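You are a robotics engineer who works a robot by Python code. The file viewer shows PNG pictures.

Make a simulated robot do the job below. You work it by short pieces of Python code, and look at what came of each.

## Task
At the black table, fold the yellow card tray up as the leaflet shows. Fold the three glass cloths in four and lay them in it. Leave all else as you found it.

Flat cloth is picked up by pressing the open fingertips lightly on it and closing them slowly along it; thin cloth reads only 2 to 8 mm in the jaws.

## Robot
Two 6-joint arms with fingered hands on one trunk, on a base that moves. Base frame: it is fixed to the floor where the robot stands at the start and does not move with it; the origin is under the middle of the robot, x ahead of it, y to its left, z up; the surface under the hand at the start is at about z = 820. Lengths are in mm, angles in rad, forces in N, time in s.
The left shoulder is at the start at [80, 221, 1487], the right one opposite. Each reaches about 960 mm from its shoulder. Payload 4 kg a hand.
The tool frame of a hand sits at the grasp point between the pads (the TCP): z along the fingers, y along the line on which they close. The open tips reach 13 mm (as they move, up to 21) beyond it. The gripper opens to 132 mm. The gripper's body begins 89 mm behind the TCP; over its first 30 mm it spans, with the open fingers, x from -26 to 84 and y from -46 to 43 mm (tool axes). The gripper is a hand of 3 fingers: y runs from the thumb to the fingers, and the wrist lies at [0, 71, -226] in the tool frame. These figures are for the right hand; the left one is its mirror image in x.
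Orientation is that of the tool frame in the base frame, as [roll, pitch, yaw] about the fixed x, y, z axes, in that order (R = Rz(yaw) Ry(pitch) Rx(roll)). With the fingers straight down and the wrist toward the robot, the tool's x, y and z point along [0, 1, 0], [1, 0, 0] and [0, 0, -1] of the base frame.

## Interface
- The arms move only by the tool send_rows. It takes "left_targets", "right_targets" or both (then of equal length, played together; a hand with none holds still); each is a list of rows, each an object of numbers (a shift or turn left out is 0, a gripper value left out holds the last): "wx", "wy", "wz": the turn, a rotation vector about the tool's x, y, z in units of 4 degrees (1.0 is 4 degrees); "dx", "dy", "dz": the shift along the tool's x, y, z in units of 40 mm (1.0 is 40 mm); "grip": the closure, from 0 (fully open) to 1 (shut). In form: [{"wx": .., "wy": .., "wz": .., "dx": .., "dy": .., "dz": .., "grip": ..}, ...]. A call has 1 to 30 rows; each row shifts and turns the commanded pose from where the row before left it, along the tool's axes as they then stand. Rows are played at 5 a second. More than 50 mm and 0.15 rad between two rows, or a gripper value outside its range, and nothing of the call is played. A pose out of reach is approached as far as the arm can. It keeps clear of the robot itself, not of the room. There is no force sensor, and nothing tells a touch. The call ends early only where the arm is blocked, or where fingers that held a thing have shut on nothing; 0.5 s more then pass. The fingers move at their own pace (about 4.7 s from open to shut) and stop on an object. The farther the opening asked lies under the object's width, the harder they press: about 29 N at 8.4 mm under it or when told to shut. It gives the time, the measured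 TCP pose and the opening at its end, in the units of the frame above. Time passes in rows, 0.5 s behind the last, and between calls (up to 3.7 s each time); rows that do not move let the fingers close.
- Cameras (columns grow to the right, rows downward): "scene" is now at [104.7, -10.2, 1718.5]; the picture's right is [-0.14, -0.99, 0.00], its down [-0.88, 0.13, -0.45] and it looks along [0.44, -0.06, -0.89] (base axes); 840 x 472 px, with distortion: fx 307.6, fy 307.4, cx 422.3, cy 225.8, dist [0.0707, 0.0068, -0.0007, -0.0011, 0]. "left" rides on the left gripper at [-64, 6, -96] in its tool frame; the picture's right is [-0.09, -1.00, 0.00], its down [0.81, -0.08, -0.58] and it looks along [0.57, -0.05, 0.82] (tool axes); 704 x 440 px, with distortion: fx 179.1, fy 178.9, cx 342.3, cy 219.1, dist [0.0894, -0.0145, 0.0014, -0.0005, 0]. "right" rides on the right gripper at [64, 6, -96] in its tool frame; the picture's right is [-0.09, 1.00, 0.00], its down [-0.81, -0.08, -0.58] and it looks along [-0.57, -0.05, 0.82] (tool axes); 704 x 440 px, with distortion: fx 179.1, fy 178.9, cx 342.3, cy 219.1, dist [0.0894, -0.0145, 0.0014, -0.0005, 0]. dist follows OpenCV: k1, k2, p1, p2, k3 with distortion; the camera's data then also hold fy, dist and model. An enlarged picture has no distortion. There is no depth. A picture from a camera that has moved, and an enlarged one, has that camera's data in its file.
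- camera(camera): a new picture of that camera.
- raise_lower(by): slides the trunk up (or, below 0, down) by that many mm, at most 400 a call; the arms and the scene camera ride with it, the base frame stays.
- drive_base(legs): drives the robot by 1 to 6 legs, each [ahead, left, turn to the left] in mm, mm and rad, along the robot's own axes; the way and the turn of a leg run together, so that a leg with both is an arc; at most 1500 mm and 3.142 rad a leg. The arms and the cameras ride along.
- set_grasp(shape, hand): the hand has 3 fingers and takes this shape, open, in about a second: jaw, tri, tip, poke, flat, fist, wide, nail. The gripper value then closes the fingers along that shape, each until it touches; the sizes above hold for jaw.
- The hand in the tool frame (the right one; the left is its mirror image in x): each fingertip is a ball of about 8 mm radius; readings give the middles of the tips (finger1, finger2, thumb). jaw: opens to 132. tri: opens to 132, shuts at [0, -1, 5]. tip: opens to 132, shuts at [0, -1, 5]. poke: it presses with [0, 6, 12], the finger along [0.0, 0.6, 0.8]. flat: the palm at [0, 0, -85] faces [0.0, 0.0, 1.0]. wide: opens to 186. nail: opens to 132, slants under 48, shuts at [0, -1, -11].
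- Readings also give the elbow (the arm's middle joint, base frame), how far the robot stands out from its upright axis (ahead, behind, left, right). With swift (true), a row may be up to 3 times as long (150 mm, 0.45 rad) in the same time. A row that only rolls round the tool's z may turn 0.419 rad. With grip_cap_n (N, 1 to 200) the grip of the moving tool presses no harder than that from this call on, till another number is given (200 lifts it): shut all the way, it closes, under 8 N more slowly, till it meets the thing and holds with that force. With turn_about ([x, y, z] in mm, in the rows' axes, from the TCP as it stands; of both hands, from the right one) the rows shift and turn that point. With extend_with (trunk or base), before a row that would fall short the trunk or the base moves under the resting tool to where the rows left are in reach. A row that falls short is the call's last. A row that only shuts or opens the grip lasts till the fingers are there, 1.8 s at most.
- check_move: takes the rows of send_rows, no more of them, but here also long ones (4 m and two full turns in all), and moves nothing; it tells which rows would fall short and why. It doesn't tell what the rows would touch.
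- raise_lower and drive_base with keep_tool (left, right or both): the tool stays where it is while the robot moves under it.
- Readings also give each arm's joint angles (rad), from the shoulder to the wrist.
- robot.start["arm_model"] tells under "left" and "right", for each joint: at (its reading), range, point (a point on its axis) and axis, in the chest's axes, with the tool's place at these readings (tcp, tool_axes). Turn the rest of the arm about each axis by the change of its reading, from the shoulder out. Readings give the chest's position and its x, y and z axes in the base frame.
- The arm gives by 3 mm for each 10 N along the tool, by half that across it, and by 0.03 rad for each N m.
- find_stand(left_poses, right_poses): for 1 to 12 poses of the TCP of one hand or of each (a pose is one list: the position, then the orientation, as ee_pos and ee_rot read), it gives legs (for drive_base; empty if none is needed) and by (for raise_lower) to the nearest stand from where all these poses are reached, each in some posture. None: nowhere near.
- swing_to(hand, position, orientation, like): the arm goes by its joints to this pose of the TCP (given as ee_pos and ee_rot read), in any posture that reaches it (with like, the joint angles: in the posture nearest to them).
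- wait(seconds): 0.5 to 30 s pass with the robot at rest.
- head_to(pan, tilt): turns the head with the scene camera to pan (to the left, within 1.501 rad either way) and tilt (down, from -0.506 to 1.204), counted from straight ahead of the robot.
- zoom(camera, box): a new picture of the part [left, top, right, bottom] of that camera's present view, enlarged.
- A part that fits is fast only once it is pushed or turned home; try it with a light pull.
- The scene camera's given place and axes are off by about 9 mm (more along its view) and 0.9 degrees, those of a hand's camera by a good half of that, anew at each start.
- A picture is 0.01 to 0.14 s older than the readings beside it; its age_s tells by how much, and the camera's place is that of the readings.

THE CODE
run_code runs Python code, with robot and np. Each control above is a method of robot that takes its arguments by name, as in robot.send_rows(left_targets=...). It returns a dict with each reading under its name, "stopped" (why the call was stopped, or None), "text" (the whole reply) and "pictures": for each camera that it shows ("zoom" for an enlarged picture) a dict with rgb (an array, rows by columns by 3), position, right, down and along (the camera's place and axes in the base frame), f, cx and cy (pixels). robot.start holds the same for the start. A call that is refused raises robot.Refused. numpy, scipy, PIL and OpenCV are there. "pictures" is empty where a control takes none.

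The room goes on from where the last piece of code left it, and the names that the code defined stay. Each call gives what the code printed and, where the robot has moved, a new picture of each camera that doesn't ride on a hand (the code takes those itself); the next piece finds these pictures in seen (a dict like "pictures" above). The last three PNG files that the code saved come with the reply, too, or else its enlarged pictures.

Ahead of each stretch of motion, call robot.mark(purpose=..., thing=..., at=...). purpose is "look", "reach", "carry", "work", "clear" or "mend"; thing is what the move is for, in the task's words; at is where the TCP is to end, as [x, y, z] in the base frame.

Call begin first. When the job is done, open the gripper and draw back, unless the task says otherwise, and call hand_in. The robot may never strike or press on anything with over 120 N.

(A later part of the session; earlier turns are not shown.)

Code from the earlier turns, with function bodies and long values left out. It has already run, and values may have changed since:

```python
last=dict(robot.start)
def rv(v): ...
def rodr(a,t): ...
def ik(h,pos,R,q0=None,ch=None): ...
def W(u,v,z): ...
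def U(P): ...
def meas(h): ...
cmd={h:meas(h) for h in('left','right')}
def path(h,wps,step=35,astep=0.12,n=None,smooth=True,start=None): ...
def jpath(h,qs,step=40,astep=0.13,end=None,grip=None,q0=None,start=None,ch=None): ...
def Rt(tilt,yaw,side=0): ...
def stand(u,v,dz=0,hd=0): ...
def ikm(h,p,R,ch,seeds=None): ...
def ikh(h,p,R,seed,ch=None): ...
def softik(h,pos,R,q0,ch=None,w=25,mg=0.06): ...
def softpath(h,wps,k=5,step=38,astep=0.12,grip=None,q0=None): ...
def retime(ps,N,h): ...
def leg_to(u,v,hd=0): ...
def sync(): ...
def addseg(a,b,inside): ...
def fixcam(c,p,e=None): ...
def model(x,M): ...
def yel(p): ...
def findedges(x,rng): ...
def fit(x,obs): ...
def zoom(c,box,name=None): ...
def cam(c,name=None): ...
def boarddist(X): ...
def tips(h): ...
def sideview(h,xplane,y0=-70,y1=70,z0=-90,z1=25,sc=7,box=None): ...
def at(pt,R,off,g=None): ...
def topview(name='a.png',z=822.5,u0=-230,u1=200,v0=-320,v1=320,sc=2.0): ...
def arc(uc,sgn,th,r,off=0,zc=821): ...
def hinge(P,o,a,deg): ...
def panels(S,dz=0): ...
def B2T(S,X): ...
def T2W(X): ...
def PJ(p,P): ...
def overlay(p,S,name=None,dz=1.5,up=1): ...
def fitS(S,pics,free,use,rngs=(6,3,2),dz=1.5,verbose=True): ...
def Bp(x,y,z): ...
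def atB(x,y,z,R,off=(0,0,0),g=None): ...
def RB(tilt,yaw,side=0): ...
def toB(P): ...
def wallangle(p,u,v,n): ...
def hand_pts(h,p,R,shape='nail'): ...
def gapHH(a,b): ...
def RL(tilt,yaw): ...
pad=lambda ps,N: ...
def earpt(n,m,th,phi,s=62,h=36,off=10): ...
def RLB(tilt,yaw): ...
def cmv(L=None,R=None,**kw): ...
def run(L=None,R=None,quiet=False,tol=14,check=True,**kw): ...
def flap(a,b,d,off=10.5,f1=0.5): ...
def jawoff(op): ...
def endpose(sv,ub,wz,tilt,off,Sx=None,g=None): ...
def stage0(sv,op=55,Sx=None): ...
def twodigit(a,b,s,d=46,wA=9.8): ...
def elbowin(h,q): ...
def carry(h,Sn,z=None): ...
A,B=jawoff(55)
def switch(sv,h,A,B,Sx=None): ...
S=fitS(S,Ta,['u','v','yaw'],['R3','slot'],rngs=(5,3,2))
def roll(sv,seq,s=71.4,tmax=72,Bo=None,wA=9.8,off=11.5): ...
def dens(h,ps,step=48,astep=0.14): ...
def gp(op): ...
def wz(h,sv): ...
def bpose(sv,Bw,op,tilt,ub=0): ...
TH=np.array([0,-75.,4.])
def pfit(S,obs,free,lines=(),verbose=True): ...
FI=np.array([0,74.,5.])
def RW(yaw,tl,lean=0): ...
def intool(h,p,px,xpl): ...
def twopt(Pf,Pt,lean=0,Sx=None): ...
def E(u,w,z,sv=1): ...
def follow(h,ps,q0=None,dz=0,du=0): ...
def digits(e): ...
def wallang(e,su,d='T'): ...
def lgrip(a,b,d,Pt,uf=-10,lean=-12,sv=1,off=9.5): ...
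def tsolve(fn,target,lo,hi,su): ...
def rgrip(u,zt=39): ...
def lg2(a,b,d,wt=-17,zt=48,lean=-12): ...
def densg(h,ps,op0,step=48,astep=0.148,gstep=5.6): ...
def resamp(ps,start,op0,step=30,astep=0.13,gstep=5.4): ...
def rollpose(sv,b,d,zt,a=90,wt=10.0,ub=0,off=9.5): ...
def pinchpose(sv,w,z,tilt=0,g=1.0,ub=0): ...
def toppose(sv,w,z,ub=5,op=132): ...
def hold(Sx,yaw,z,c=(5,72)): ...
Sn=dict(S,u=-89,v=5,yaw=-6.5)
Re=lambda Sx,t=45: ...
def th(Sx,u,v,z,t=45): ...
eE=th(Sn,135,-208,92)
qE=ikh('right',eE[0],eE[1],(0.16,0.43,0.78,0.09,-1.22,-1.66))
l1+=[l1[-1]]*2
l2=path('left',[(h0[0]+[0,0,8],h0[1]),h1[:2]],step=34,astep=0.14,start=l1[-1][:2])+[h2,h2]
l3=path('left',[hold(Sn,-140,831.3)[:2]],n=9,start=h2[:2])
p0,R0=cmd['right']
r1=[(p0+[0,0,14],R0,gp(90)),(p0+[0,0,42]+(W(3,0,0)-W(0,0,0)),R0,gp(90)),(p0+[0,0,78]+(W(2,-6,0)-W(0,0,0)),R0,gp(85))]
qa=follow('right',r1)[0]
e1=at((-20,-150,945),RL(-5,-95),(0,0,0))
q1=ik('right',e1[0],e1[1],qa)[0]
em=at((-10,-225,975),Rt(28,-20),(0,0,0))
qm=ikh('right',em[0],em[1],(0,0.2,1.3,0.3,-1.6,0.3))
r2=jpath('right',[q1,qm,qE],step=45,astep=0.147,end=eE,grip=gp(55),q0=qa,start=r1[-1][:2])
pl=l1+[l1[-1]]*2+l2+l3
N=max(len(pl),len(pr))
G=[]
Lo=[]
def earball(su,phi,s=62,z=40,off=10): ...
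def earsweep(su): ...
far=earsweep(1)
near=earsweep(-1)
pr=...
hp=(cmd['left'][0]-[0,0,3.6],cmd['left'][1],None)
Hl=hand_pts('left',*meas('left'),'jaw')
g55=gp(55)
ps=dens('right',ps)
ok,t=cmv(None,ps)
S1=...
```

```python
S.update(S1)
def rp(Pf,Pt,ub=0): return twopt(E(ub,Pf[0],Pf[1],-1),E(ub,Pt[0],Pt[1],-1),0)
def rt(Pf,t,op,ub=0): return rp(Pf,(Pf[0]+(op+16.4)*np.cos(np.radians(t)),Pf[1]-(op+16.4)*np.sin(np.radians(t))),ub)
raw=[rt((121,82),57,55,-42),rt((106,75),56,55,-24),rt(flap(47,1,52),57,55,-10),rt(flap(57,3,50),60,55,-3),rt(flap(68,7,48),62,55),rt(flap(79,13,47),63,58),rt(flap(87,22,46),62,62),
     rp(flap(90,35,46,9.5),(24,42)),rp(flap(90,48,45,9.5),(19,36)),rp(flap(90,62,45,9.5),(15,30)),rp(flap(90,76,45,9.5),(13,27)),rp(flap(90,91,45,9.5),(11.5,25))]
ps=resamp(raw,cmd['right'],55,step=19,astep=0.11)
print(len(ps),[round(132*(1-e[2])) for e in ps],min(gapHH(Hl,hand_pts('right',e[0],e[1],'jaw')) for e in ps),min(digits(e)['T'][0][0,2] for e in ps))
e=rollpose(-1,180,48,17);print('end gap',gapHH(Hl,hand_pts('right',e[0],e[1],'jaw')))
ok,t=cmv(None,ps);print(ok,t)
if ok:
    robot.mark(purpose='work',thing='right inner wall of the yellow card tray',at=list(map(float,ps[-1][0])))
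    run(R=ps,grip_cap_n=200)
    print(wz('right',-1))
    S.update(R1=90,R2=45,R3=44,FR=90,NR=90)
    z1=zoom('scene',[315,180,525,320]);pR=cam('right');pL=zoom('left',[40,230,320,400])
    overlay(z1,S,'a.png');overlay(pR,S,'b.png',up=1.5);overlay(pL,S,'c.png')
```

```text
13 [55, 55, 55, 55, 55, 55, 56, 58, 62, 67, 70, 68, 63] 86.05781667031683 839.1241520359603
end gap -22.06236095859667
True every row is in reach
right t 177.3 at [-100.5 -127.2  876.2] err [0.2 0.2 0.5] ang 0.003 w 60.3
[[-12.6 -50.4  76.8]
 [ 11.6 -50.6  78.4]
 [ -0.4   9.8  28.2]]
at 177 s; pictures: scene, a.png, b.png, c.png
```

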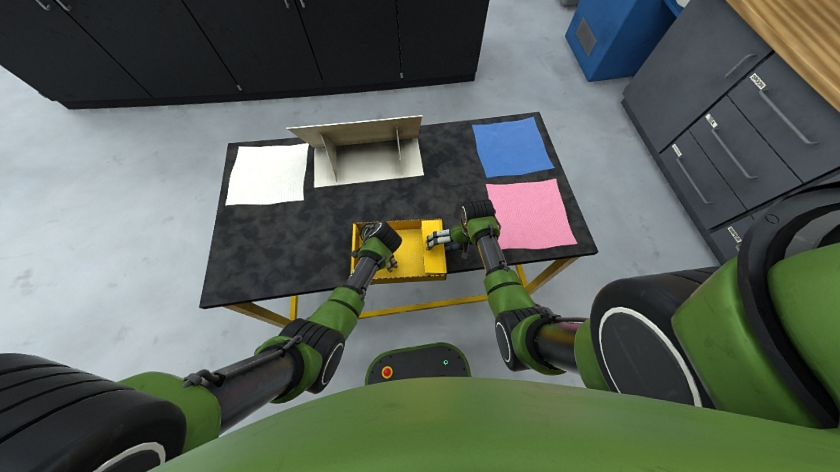

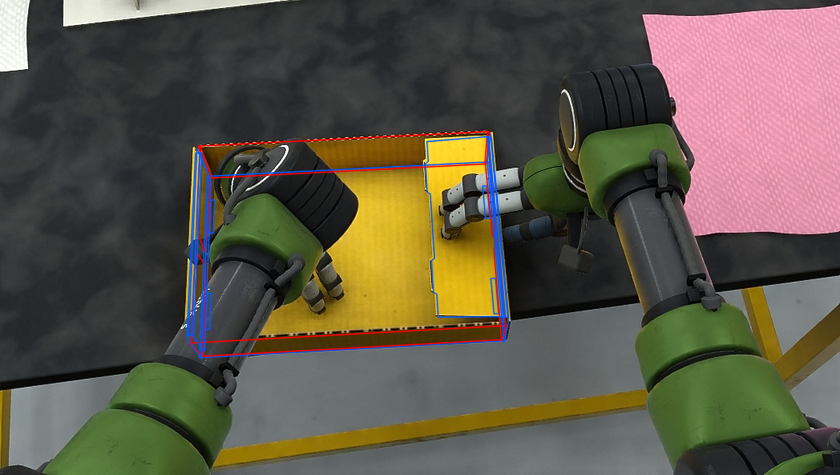

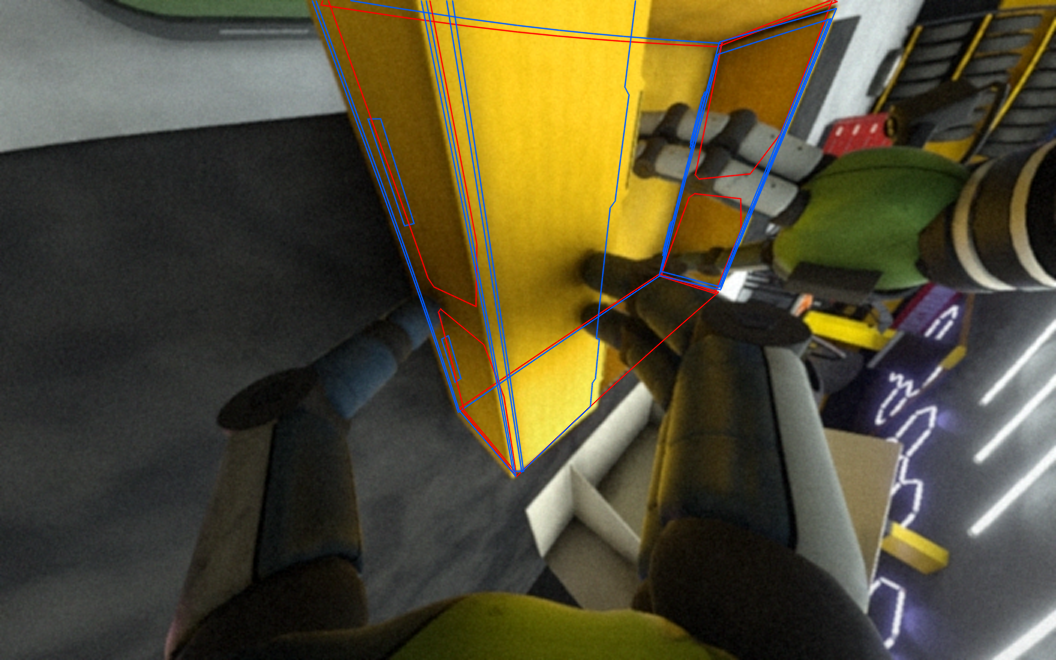

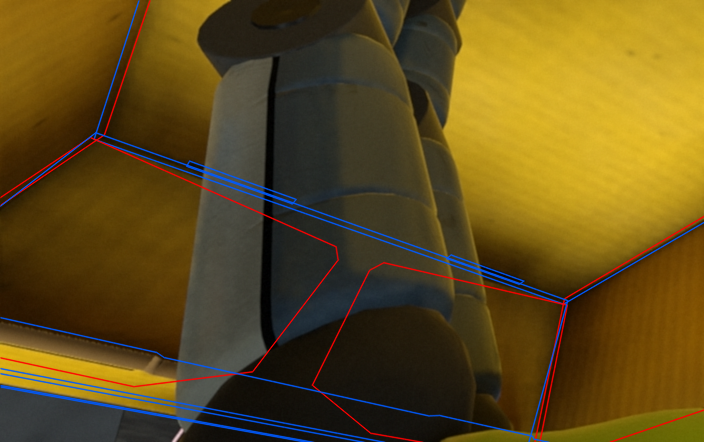

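```python
raw=[rollpose(-1,b,d,zt,wt=wt) for b,d,zt,wt in[(100,45,24,10.5),(110,45,23,10),(120,45,21,10),(130,46,19,10),(140,47,18,10),(150,47,17,10)]]
ps=resamp(raw,cmd['right'],63,astep=0.11,gstep=4.2)
ps=[(p,R,gp(132*(1-g)-2)) for p,R,g in ps]
ps+=[pinchpose(-1,w,z,t) for w,z,t in[(-11.5,21,11),(-9.5,20,10),(-7.5,20,10),(-6,21.5,10),(-4.5,23.5,11),(-3.5,25.5,12),(-3,27,13),(-3,28,14),(-3,28,14),(-3,28,14)]]
print(len(ps),[round(132*(1-e[2])) for e in ps],[round(gapHH(Hl,hand_pts('right',e[0],e[1],'jaw'))) for e in ps])
ok,t=cmv(None,ps);print(ok,t)
if ok:
    robot.mark(purpose='work',thing='right inner wall of the yellow card tray',at=list(map(float,ps[-1][0])))
    try: run(R=ps)
    except RuntimeError as e: print(e)
    print(wz('right',-1),last['right_fingertips'])
    S.update(R1=90,R2=90,R3=90)
    z1=zoom('scene',[400,205,480,295],'a.png');pR=cam('right');pL=zoom('left',[50,240,290,400],'c.png')
    overlay(pR,S,'b.png',up=1.5)
```

```text
18 [57, 53, 50, 46, 42, 38, 34, 31, 0, 0, 0, 0, 0, 0, 0, 0, 0, 0] [79, 74, 70, 68, 66, 54, 45, 37, 26, 24, 26, 27, 33, 38, 43, 47, 47, 47]
True every row is in reach
right t 180.8 at [-100.3 -136.8  846.2] err [ 1.6  4.4 -7.3] ang 0.061 w 28.4
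stopped in row 13 (right hand): the held thing left the tool; the commanded pose is now the measured one
time_s: 180.8
left_ee_pos: [454.8, 36.3, 834.9]
left_ee_rot: [3.135, -0.002, -1.26]
left_gripper_width: 131.6
left_shape: jaw
left_fingertips: [[-12.4, 73.4, 5.8], [11.8, 72.3, 5.7], [0.0, -74.3, 4.3]]
left_joint angles: [-0.478, 0.157, 0.0, 1.072, -0.731, -0.983, -1.738]
left_elbow: [161.0, 227.0, 1213.0]
right_ee_pos: [368.4, -157.3, 846.2]
right_ee_rot: [2.958, 0.0, 2.782]
right_gripper_width: 28.4
right_shape: jaw
right_fingertips: [[12.5, 22.7, 4.7], [-12.4, 23.3, 3.6], [-0.5, -16.0, 2.8]]
right_joint angles: [-0.279, 0.129, 0.0, 1.171, -0.48, -1.508, -1.122]
right_elbow: [58.0, -132.0, 1210.0]
right joints allow a turn about the tool's z of: [4.363, -1.571]
trunk travel left (down, up): [-830.0, 10.0]
robot x, y, heading: [-43.8, 100.5, -0.268]
stands out: [580.0, 290.0, 320.0, 310.0]
chest position: [-43.4, 100.2, 1576.9]
chest axes: [[0.9632, -0.2687, -0.0016], [0.2687, 0.9632, 0.0002], [0.0015, -0.0006, 1.0]]
head pan, tilt: [-0.143, 1.103]
stopped in row 13 (right hand): the held thing left the tool; the commanded pose is now the measured one
call ended off its aim
[[-11.4 -30.   24.9]
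 [ 13.5 -30.4  26.1]
 [  1.7   8.4  19.7]] [[12.5, 22.7, 4.7], [-12.4, 23.3, 3.6], [-0.5, -16.0, 2.8]]
at 181 s; pictures: scene, a.png, c.png, b.png
```

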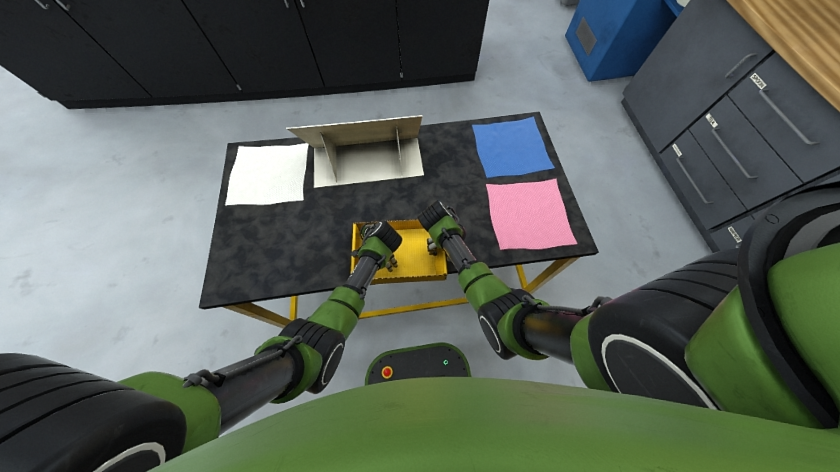

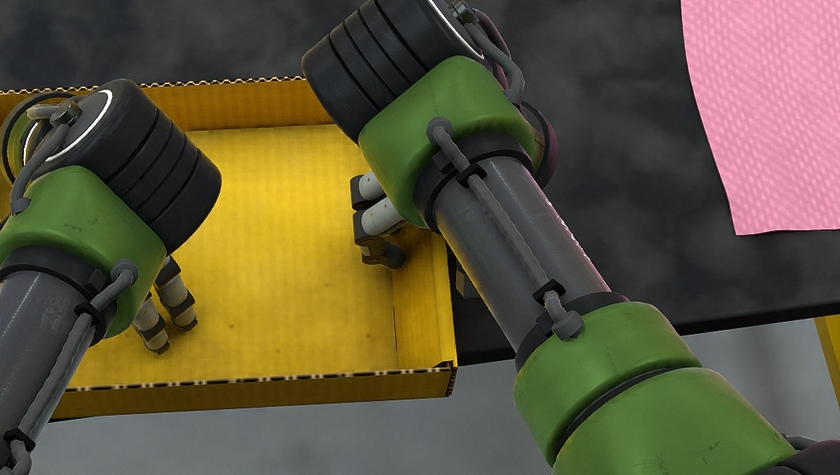

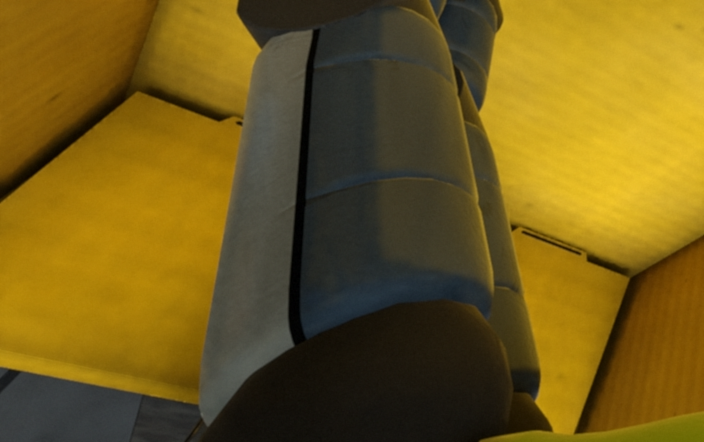

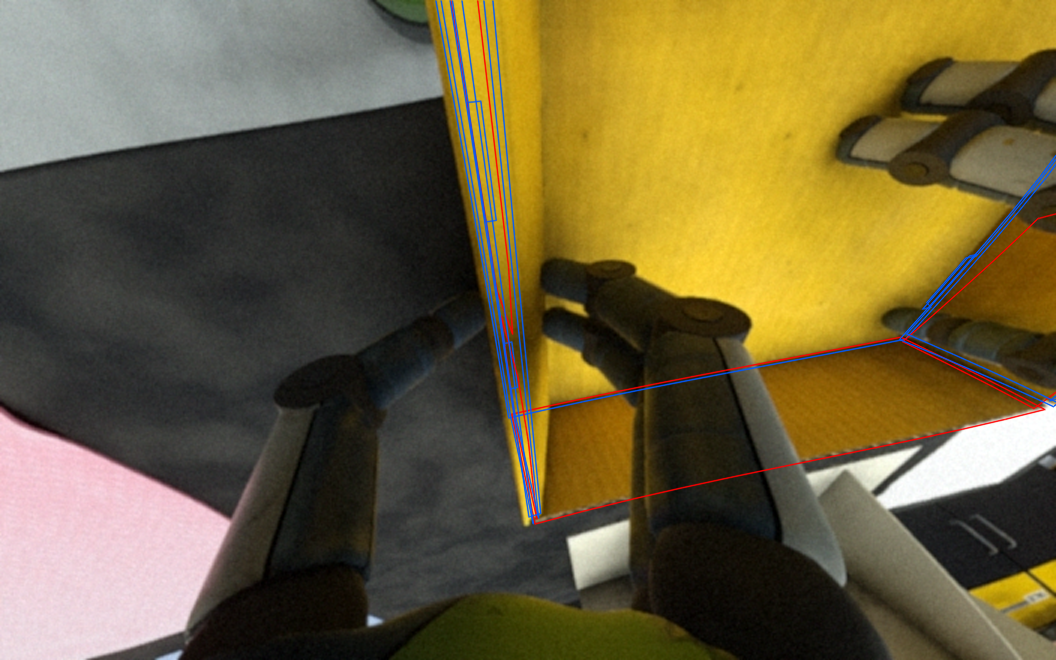

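```python
cmd['right']=meas('right')
ps=[pinchpose(-1,w,z,t) for w,z,t in[(-6,23,10),(-4.5,25,11),(-3.5,27,12),(-3,28.5,13),(-3,29,14),(-3,29,14),(-3,29,14)]]
try: run(R=ps)
except RuntimeError as e: print(e)
print(wz('right',-1),last['right_fingertips'])
z1=zoom('scene',[400,205,480,295],'a.png');pR=cam('right');pL=zoom('left',[50,240,290,400],'c.png')
overlay(pR,S,'b.png',up=1.5)
```

```text
right t 182.9 at [-102.5 -140.6  853.5] err [-0.7  0.6 -1. ] ang 0.002 w 22.2
[[-12.4 -24.   33. ]
 [ 10.9 -24.8  33.1]
 [  0.3   8.5  28.3]] [[11.7, 20.5, 4.8], [-11.6, 21.3, 4.9], [-1.0, -12.1, 1.5]]
at 183 s; pictures: scene, a.png, c.png, b.png
```

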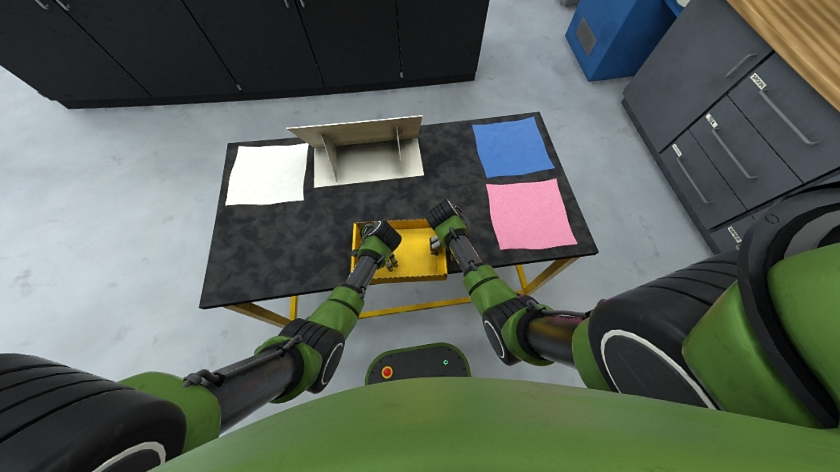

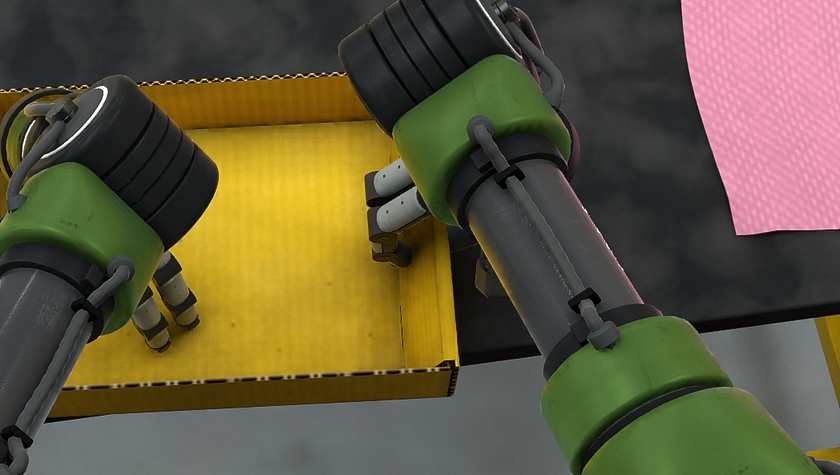

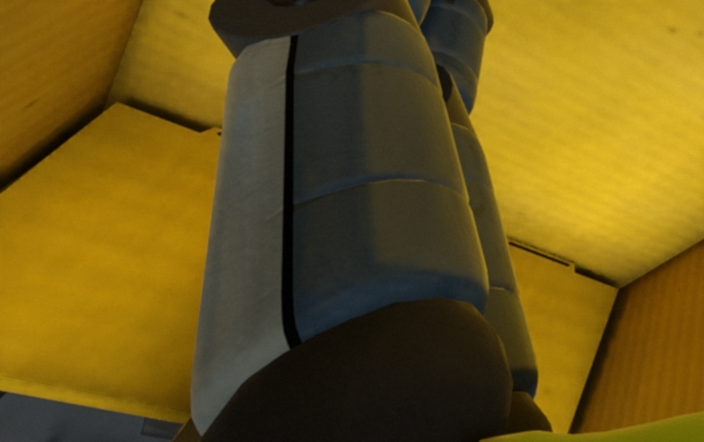

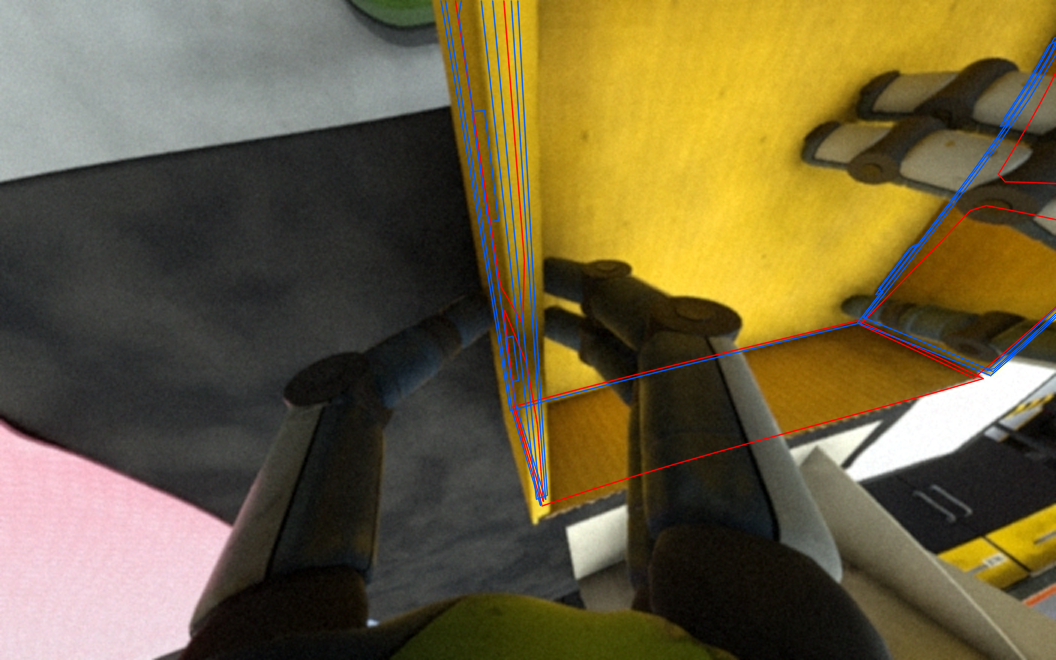

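```python
p,R=cmd['left'];tp=p+R@TH
def lh(dz):
    R2=R@rodr([1,0,0],dz/149.);return (tp-R2@TH,R2,None)
print(U(lh(10)[0]+lh(10)[1]@FI),U(p+R@FI))
pl=[lh(d) for d in(4,8,11,12,12,12)]
ps=[pinchpose(-1,w,z,t) for w,z,t in[(-3,29,15),(-3,29,16),(-3,29,17.5),(-3,29,19),(-3,29,19),(-3,29,19)]]
try: run(L=pl,R=ps,tol=20)
except RuntimeError as e: print(e)
print(wz('right',-1),last['right_fingertips'],toB(tips('left')))
z1=zoom('scene',[400,205,480,295],'a.png');pR=cam('right');pL=zoom('left',[50,240,290,400],'c.png')
overlay(pR,S,'b.png',up=1.5)
```

```text
[-137.3   35.3  812.7] [-137.6   35.1  822.7]
left t 184.9 at [-68.6  71.4 836.5] err [ 7.3 -4.5 14.8] ang 0.065 w 131.1
right t 184.9 at [-104.1 -143.8  850.7] err [-2.2 -2.2 -3.7] ang 0.010 w 14.3
[[-13.7 -12.2  29.6]
 [  9.7 -11.5  31.1]
 [ -2.1   8.1  25.5]] [[11.7, 11.9, 4.3], [-11.7, 11.8, 2.6], [0.0, -8.6, 1.8]] [[-51.3  32.2 830.4]
 [-36.9  13.4 831.3]
 [ 74.4 114.1 833.5]]
at 185 s; pictures: scene, a.png, c.png, b.png
```

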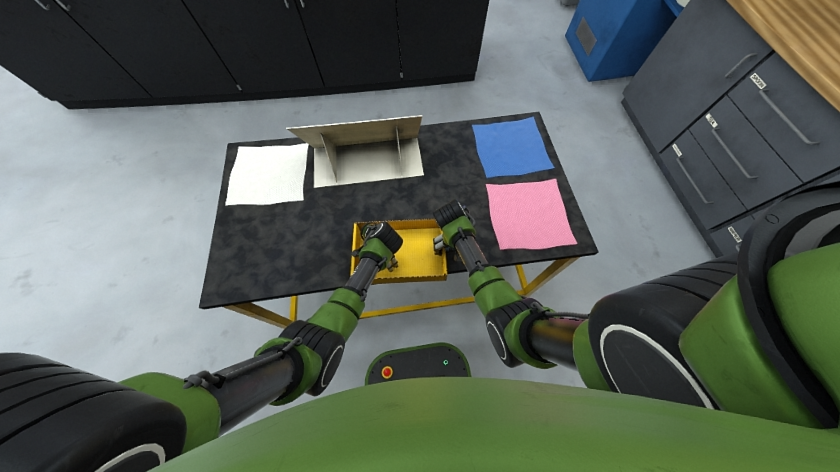

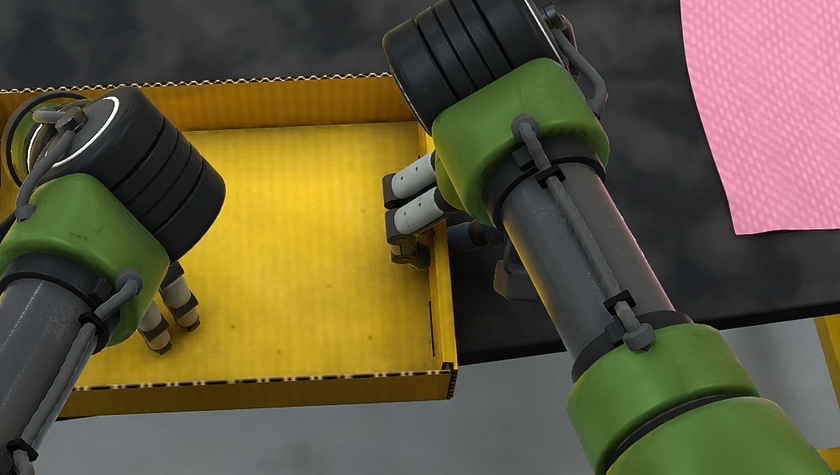

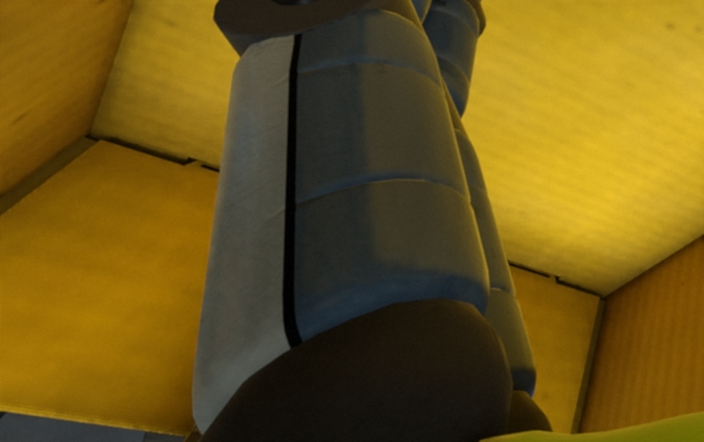

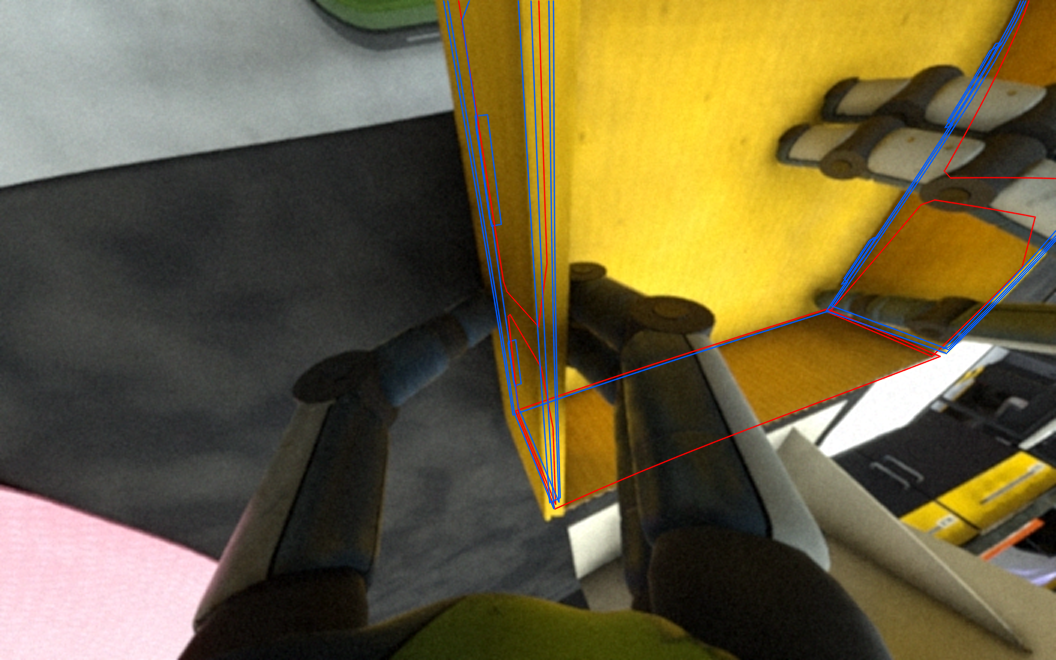

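```python
pl=[lh(d) for d in(9,6,3,0,0,0)]
ps=[pinchpose(-1,w,z,t) for w,z,t in[(-3,25,17),(-3,21,14),(-3,17,11),(-3,14,9),(-3,12.5,8),(-3,12.5,8)]]
robot.mark(purpose='work',thing='tabs of the right inner wall',at=list(map(float,ps[-1][0])))
try: run(L=pl,R=ps,tol=20)
except RuntimeError as e: print(e)
print(wz('right',-1),last['right_fingertips'],toB(tips('left')))
z1=zoom('scene',[400,205,480,295],'a.png');zoom('left',[210,310,270,360],'b.png');pL=zoom('left',[50,240,290,400],'c.png')
```

```text
left t 186.7 at [-70.3  72.6 835. ] err [ 5.6 -3.4  7.3] ang 0.008 w 130.2
right t 186.7 at [-101.2 -142.   843.9] err [ 0.6 -1.4  5.9] ang 0.009 w 14.7
[[-11.6 -13.7  22.4]
 [ 12.5 -13.6  22.3]
 [  0.5   6.7  22. ]] [[12.4, 11.9, 2.4], [-11.7, 11.8, 2.6], [0.2, -8.3, -0.1]] [[-50.1  35.6 828.7]
 [-35.5  16.5 829.7]
 [ 72.  115.8 830.2]]
at 187 s; pictures: scene, a.png, b.png, c.png
```

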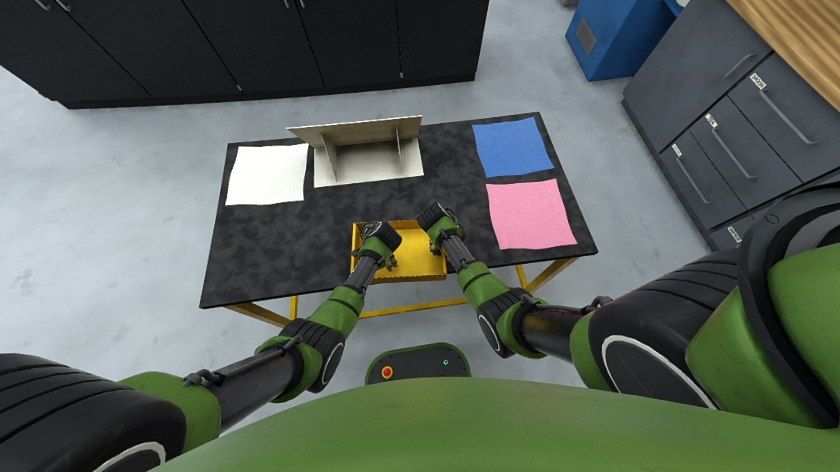

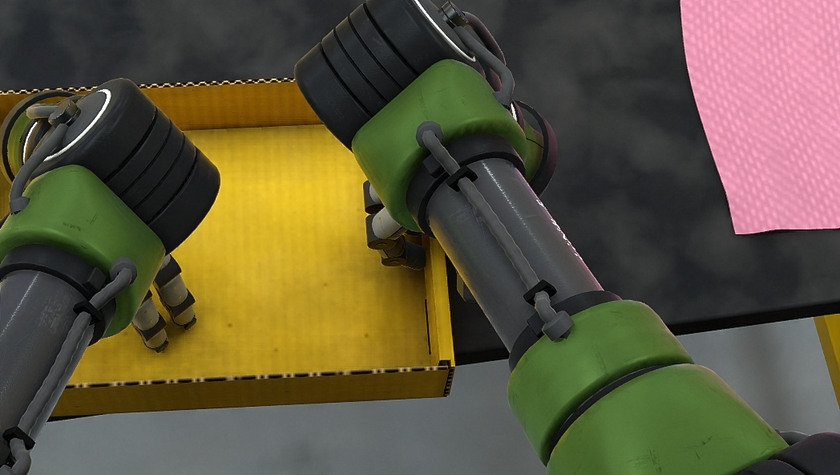

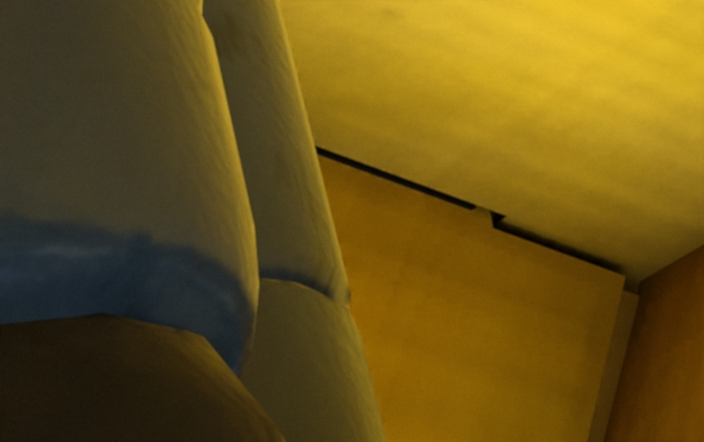

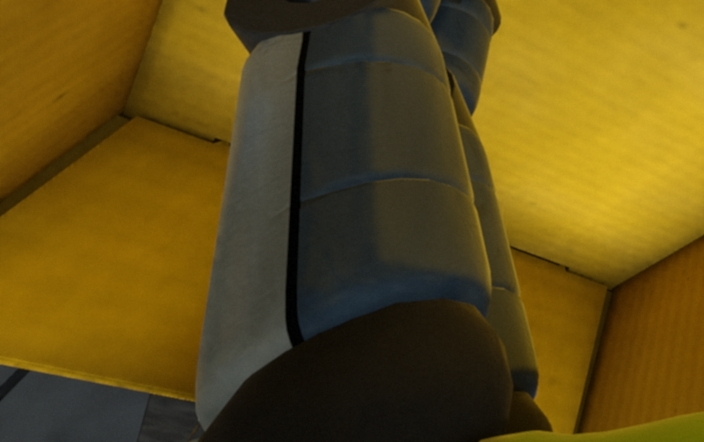

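```python
ps=[pinchpose(-1,-3,19,8,g=1.0)]+[pinchpose(-1,-3,z,t,g=0.0) for z,t in[(21,8),(21,8),(21,7),(22,6),(25,5),(31,4),(40,3),(52,2)]]
ops=[61,66,72,78,83,89,95,100,106,112,118,124,130,132]
ws=[-40,-38,-33,-27,-22,-17,-13,-10,-8,-6,-5,-4.5,-4.5,-4.5]
zs=[66,79,87,90,90,90,90,89,88,86,84,82,79,76]
ps+=[toppose(-1,w,z,ub=3,op=o) for w,z,o in zip(ws,zs,ops)]+[toppose(-1,-4.5,z,ub=3) for z in(71,67,63.5,61,61)]
print(len(ps),min(gapHH(Hl,hand_pts('right',e[0],e[1],'jaw')) for e in ps))
robot.mark(purpose='work',thing='top of the right inner wall',at=list(map(float,ps[-1][0])))
try: run(R=ps,tol=18)
except RuntimeError as e: print(e)
print(wz('right',-1),last['right_fingertips'])
z1=zoom('scene',[400,205,480,295],'a.png');zoom('left',[210,310,270,360],'b.png');pL=zoom('left',[50,240,290,400],'c.png')
```

```text
28 5.821529053825614
right t 193.0 at [-104.3 -212.2  893.1] err [0.6 0.5 6.3] ang 0.037 w 131.3
[[ -8.7  -7.8  71.7]
 [ 16.2  -6.5  70.8]
 [  4.3 143.8  65.6]] [[11.9, 76.4, 3.4], [-13.0, 74.9, 4.3], [-0.4, -75.4, 3.9]]
at 193 s; pictures: scene, a.png, b.png, c.png
```

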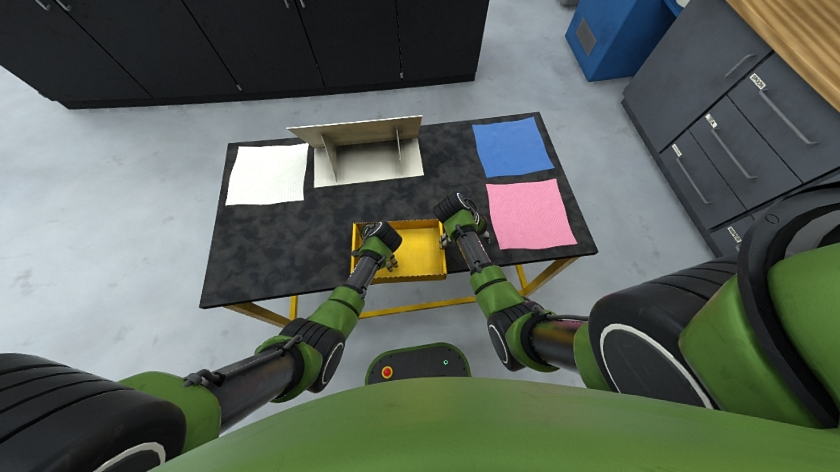

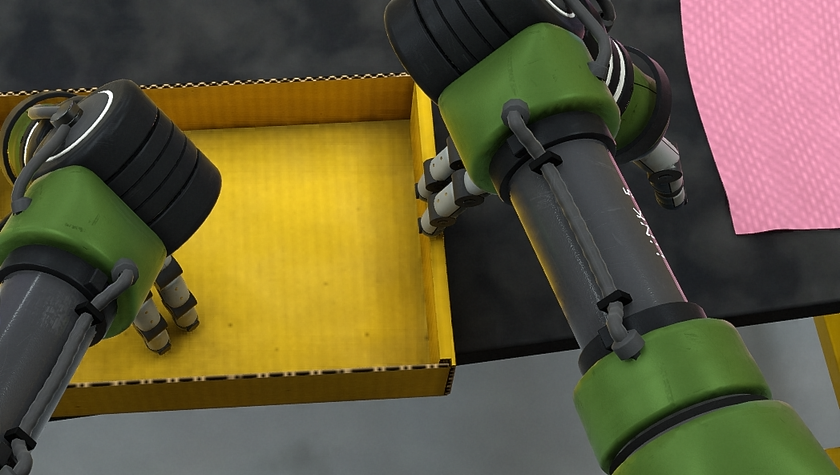

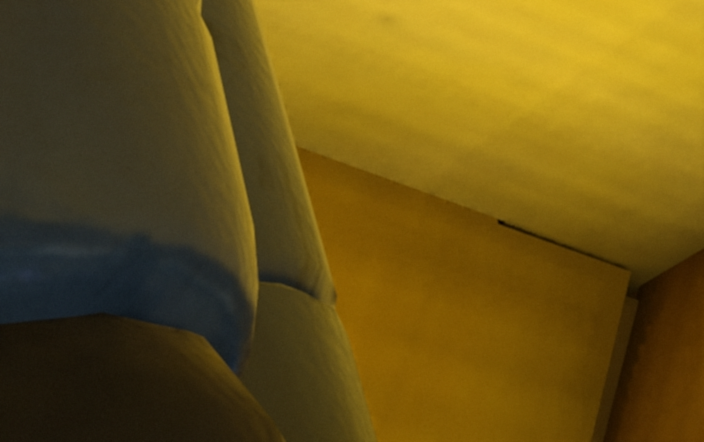

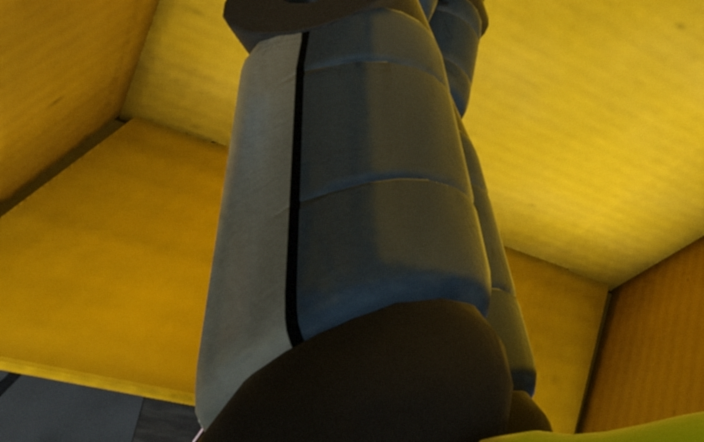

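```python
p,R=cmd['right']
pr=[(p+[0,0,12],R,None),(p+[0,0,32],R,None),(p+[0,0,62],R,None)]
pr+=path('right',[at((-110,-300,1010),RL(10,60),(0,0,0))],step=40,astep=0.12,start=pr[-1][:2])
Sn=dict(S,u=-38,v=0,yaw=0.8)
p,R=cmd['left']
e0=(p+[0,0,3.8],R,None)
e1=carry('left',Sn,831.3)
pl=[(p,R,None),e0,e0]+path('left',[e1],n=6,start=e0[:2])+[(e1[0],e1[1],None)]
ok,t=cmv(pl,pr);print(ok,t)
if ok:
    robot.mark(purpose='carry',thing='yellow card tray',at=list(map(float,e1[0])))
    run(L=pl,R=pr)
    z1=zoom('scene',[330,175,480,290]);S1=fitS(Sn,[z1],['u','v','yaw'],['N','F'],rngs=(8,4,2));overlay(z1,S1,'a.png')
    zoom('left',[210,310,270,360],'b.png');zoom('right',[400,60,640,300],'c.png')
```

```text
True every row is in reach
left t 195.9 at [-20.8  68.6 837.8] err [ 4.7 -2.   6.5] ang 0.007 w 132.0
right t 195.9 at [-110.7 -300.3 1009.5] err [-0.7 -0.3 -0.5] ang 0.006 w 131.6
fit n 10 med 0.84 {'u': -43.3, 'v': 7.3, 'yaw': -3.1}
at 196 s; pictures: scene, a.png, b.png, c.png
```

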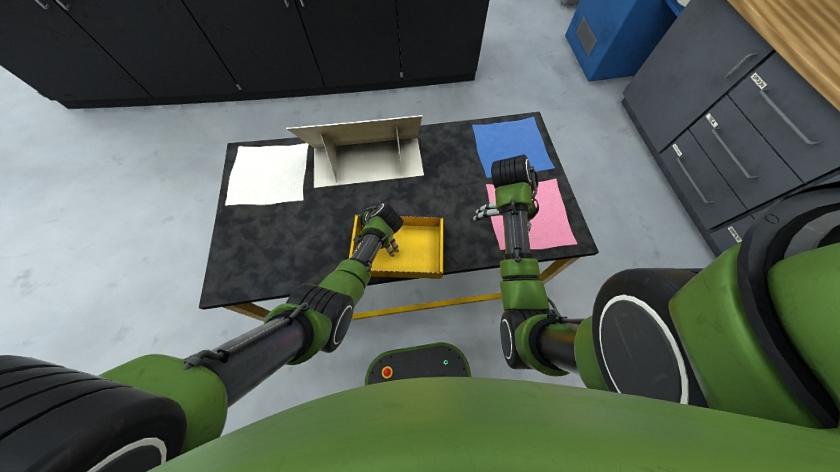

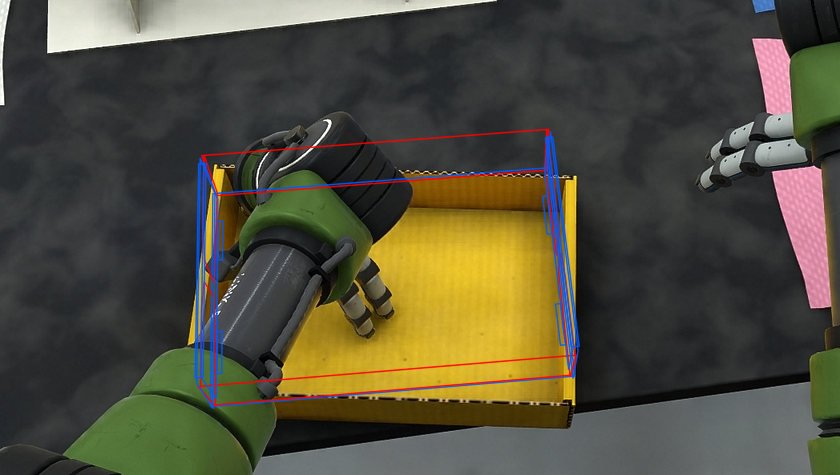

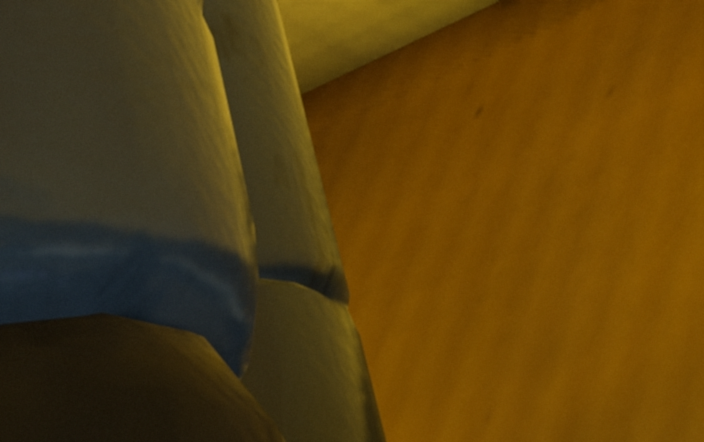

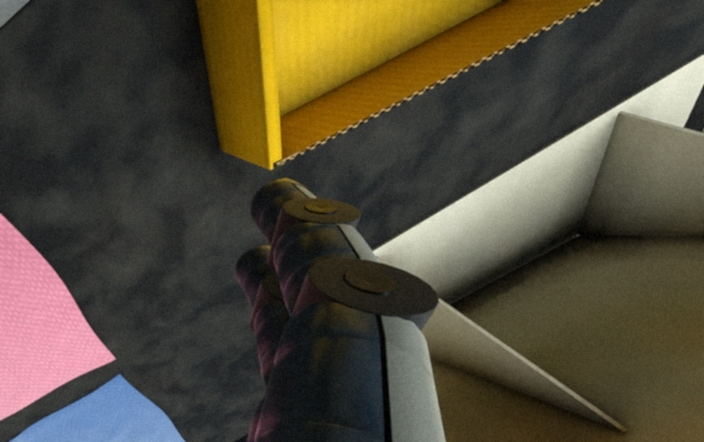

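```python
print(last['left_joint angles'],last['right_joint angles'],toB(tips('left')),tips('left'))
obs=[(z1,'R1',1,-1.5,(576,176)),(z1,'R1',2,-1.5,(575,405)),(z1,'L1',1,-1.5,(214,165)),(z1,'R1',3,-1.5,(570,428))]
S1=pfit(dict(S,u=-62,v=0,yaw=-8,R1=87,L1=87),obs,['u','v','yaw'])
overlay(z1,S1,'a.png');pL=cam('left');overlay(pL,S1,'b.png',up=1.5)
topview('c.png',820,-250,520,-720,680,0.9)
```

```text
[-0.443, 0.33, 0.0, 0.836, -0.766, -0.974, -1.639] [0.136, 0.037, 0.0, 1.766, -0.524, -1.962, -1.346] [[  1.7  28.4 833.8]
 [ 18.   10.2 833.5]
 [117.5 122.3 832.8]] [[-85.6  32.1 833.8]
 [-70.8  12.6 833.5]
 [ 37.7 116.  832.8]]
{'u': -68.3, 'v': 7.0, 'yaw': -10.0}
[ 1.9  0.   1.9 -0.5 -3.6 -0.2 -1.3  0.6]
at 196 s; pictures: a.png, b.png, c.png
```

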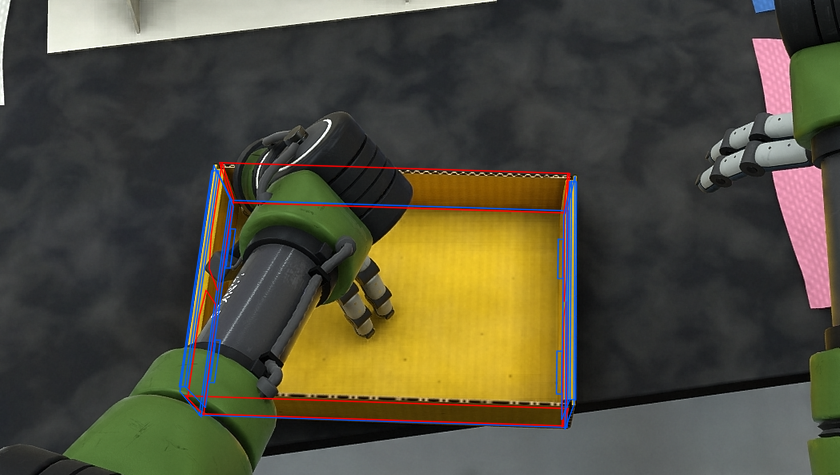

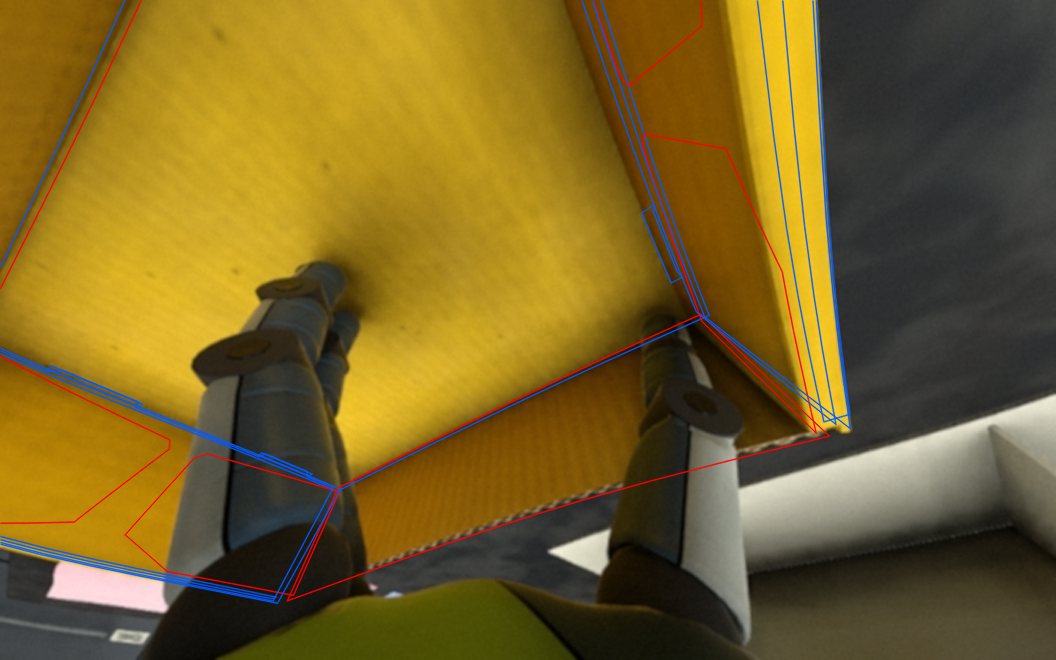

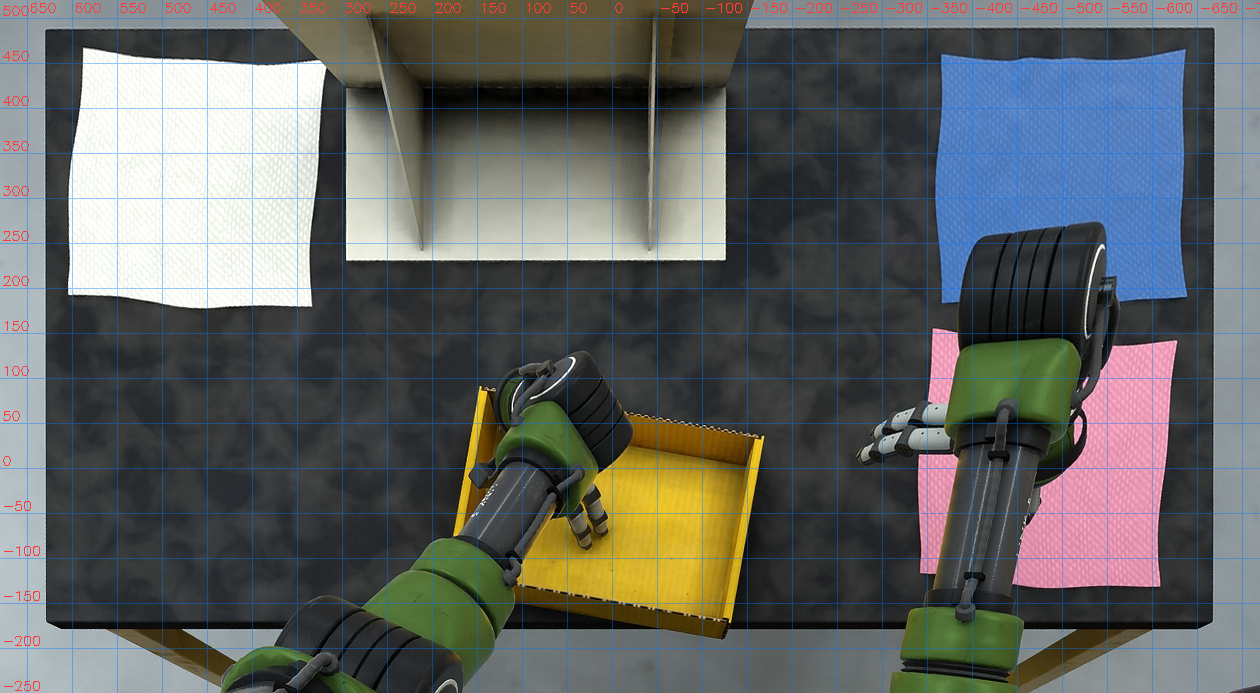

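```python
S.update(S1);S.update(R1=87,L1=86);sync()
p,R=cmd['left'];e0=(np.array([p[0],p[1],831.3]),R,None)
Sn=dict(S,u=-40,v=-5,yaw=1.0)
e1=carry('left',Sn,831.3)
pl=[e0,e0]+path('left',[e1],n=5,start=e0[:2])+[(e1[0],e1[1],None)]
robot.mark(purpose='carry',thing='yellow card tray',at=list(map(float,e1[0])))
run(L=pl)
z1=zoom('scene',[330,175,480,290]);overlay(z1,Sn,'a.png')
zoom('left',[210,310,270,360],'b.png');zoom('left',[340,60,520,240],'c.png')
```

```text
left t 197.9 at [ -4.7  63.6 834. ] err [ 0.5 -0.9  2.7] ang 0.005 w 131.3
at 198 s; pictures: scene, a.png, b.png, c.png
```

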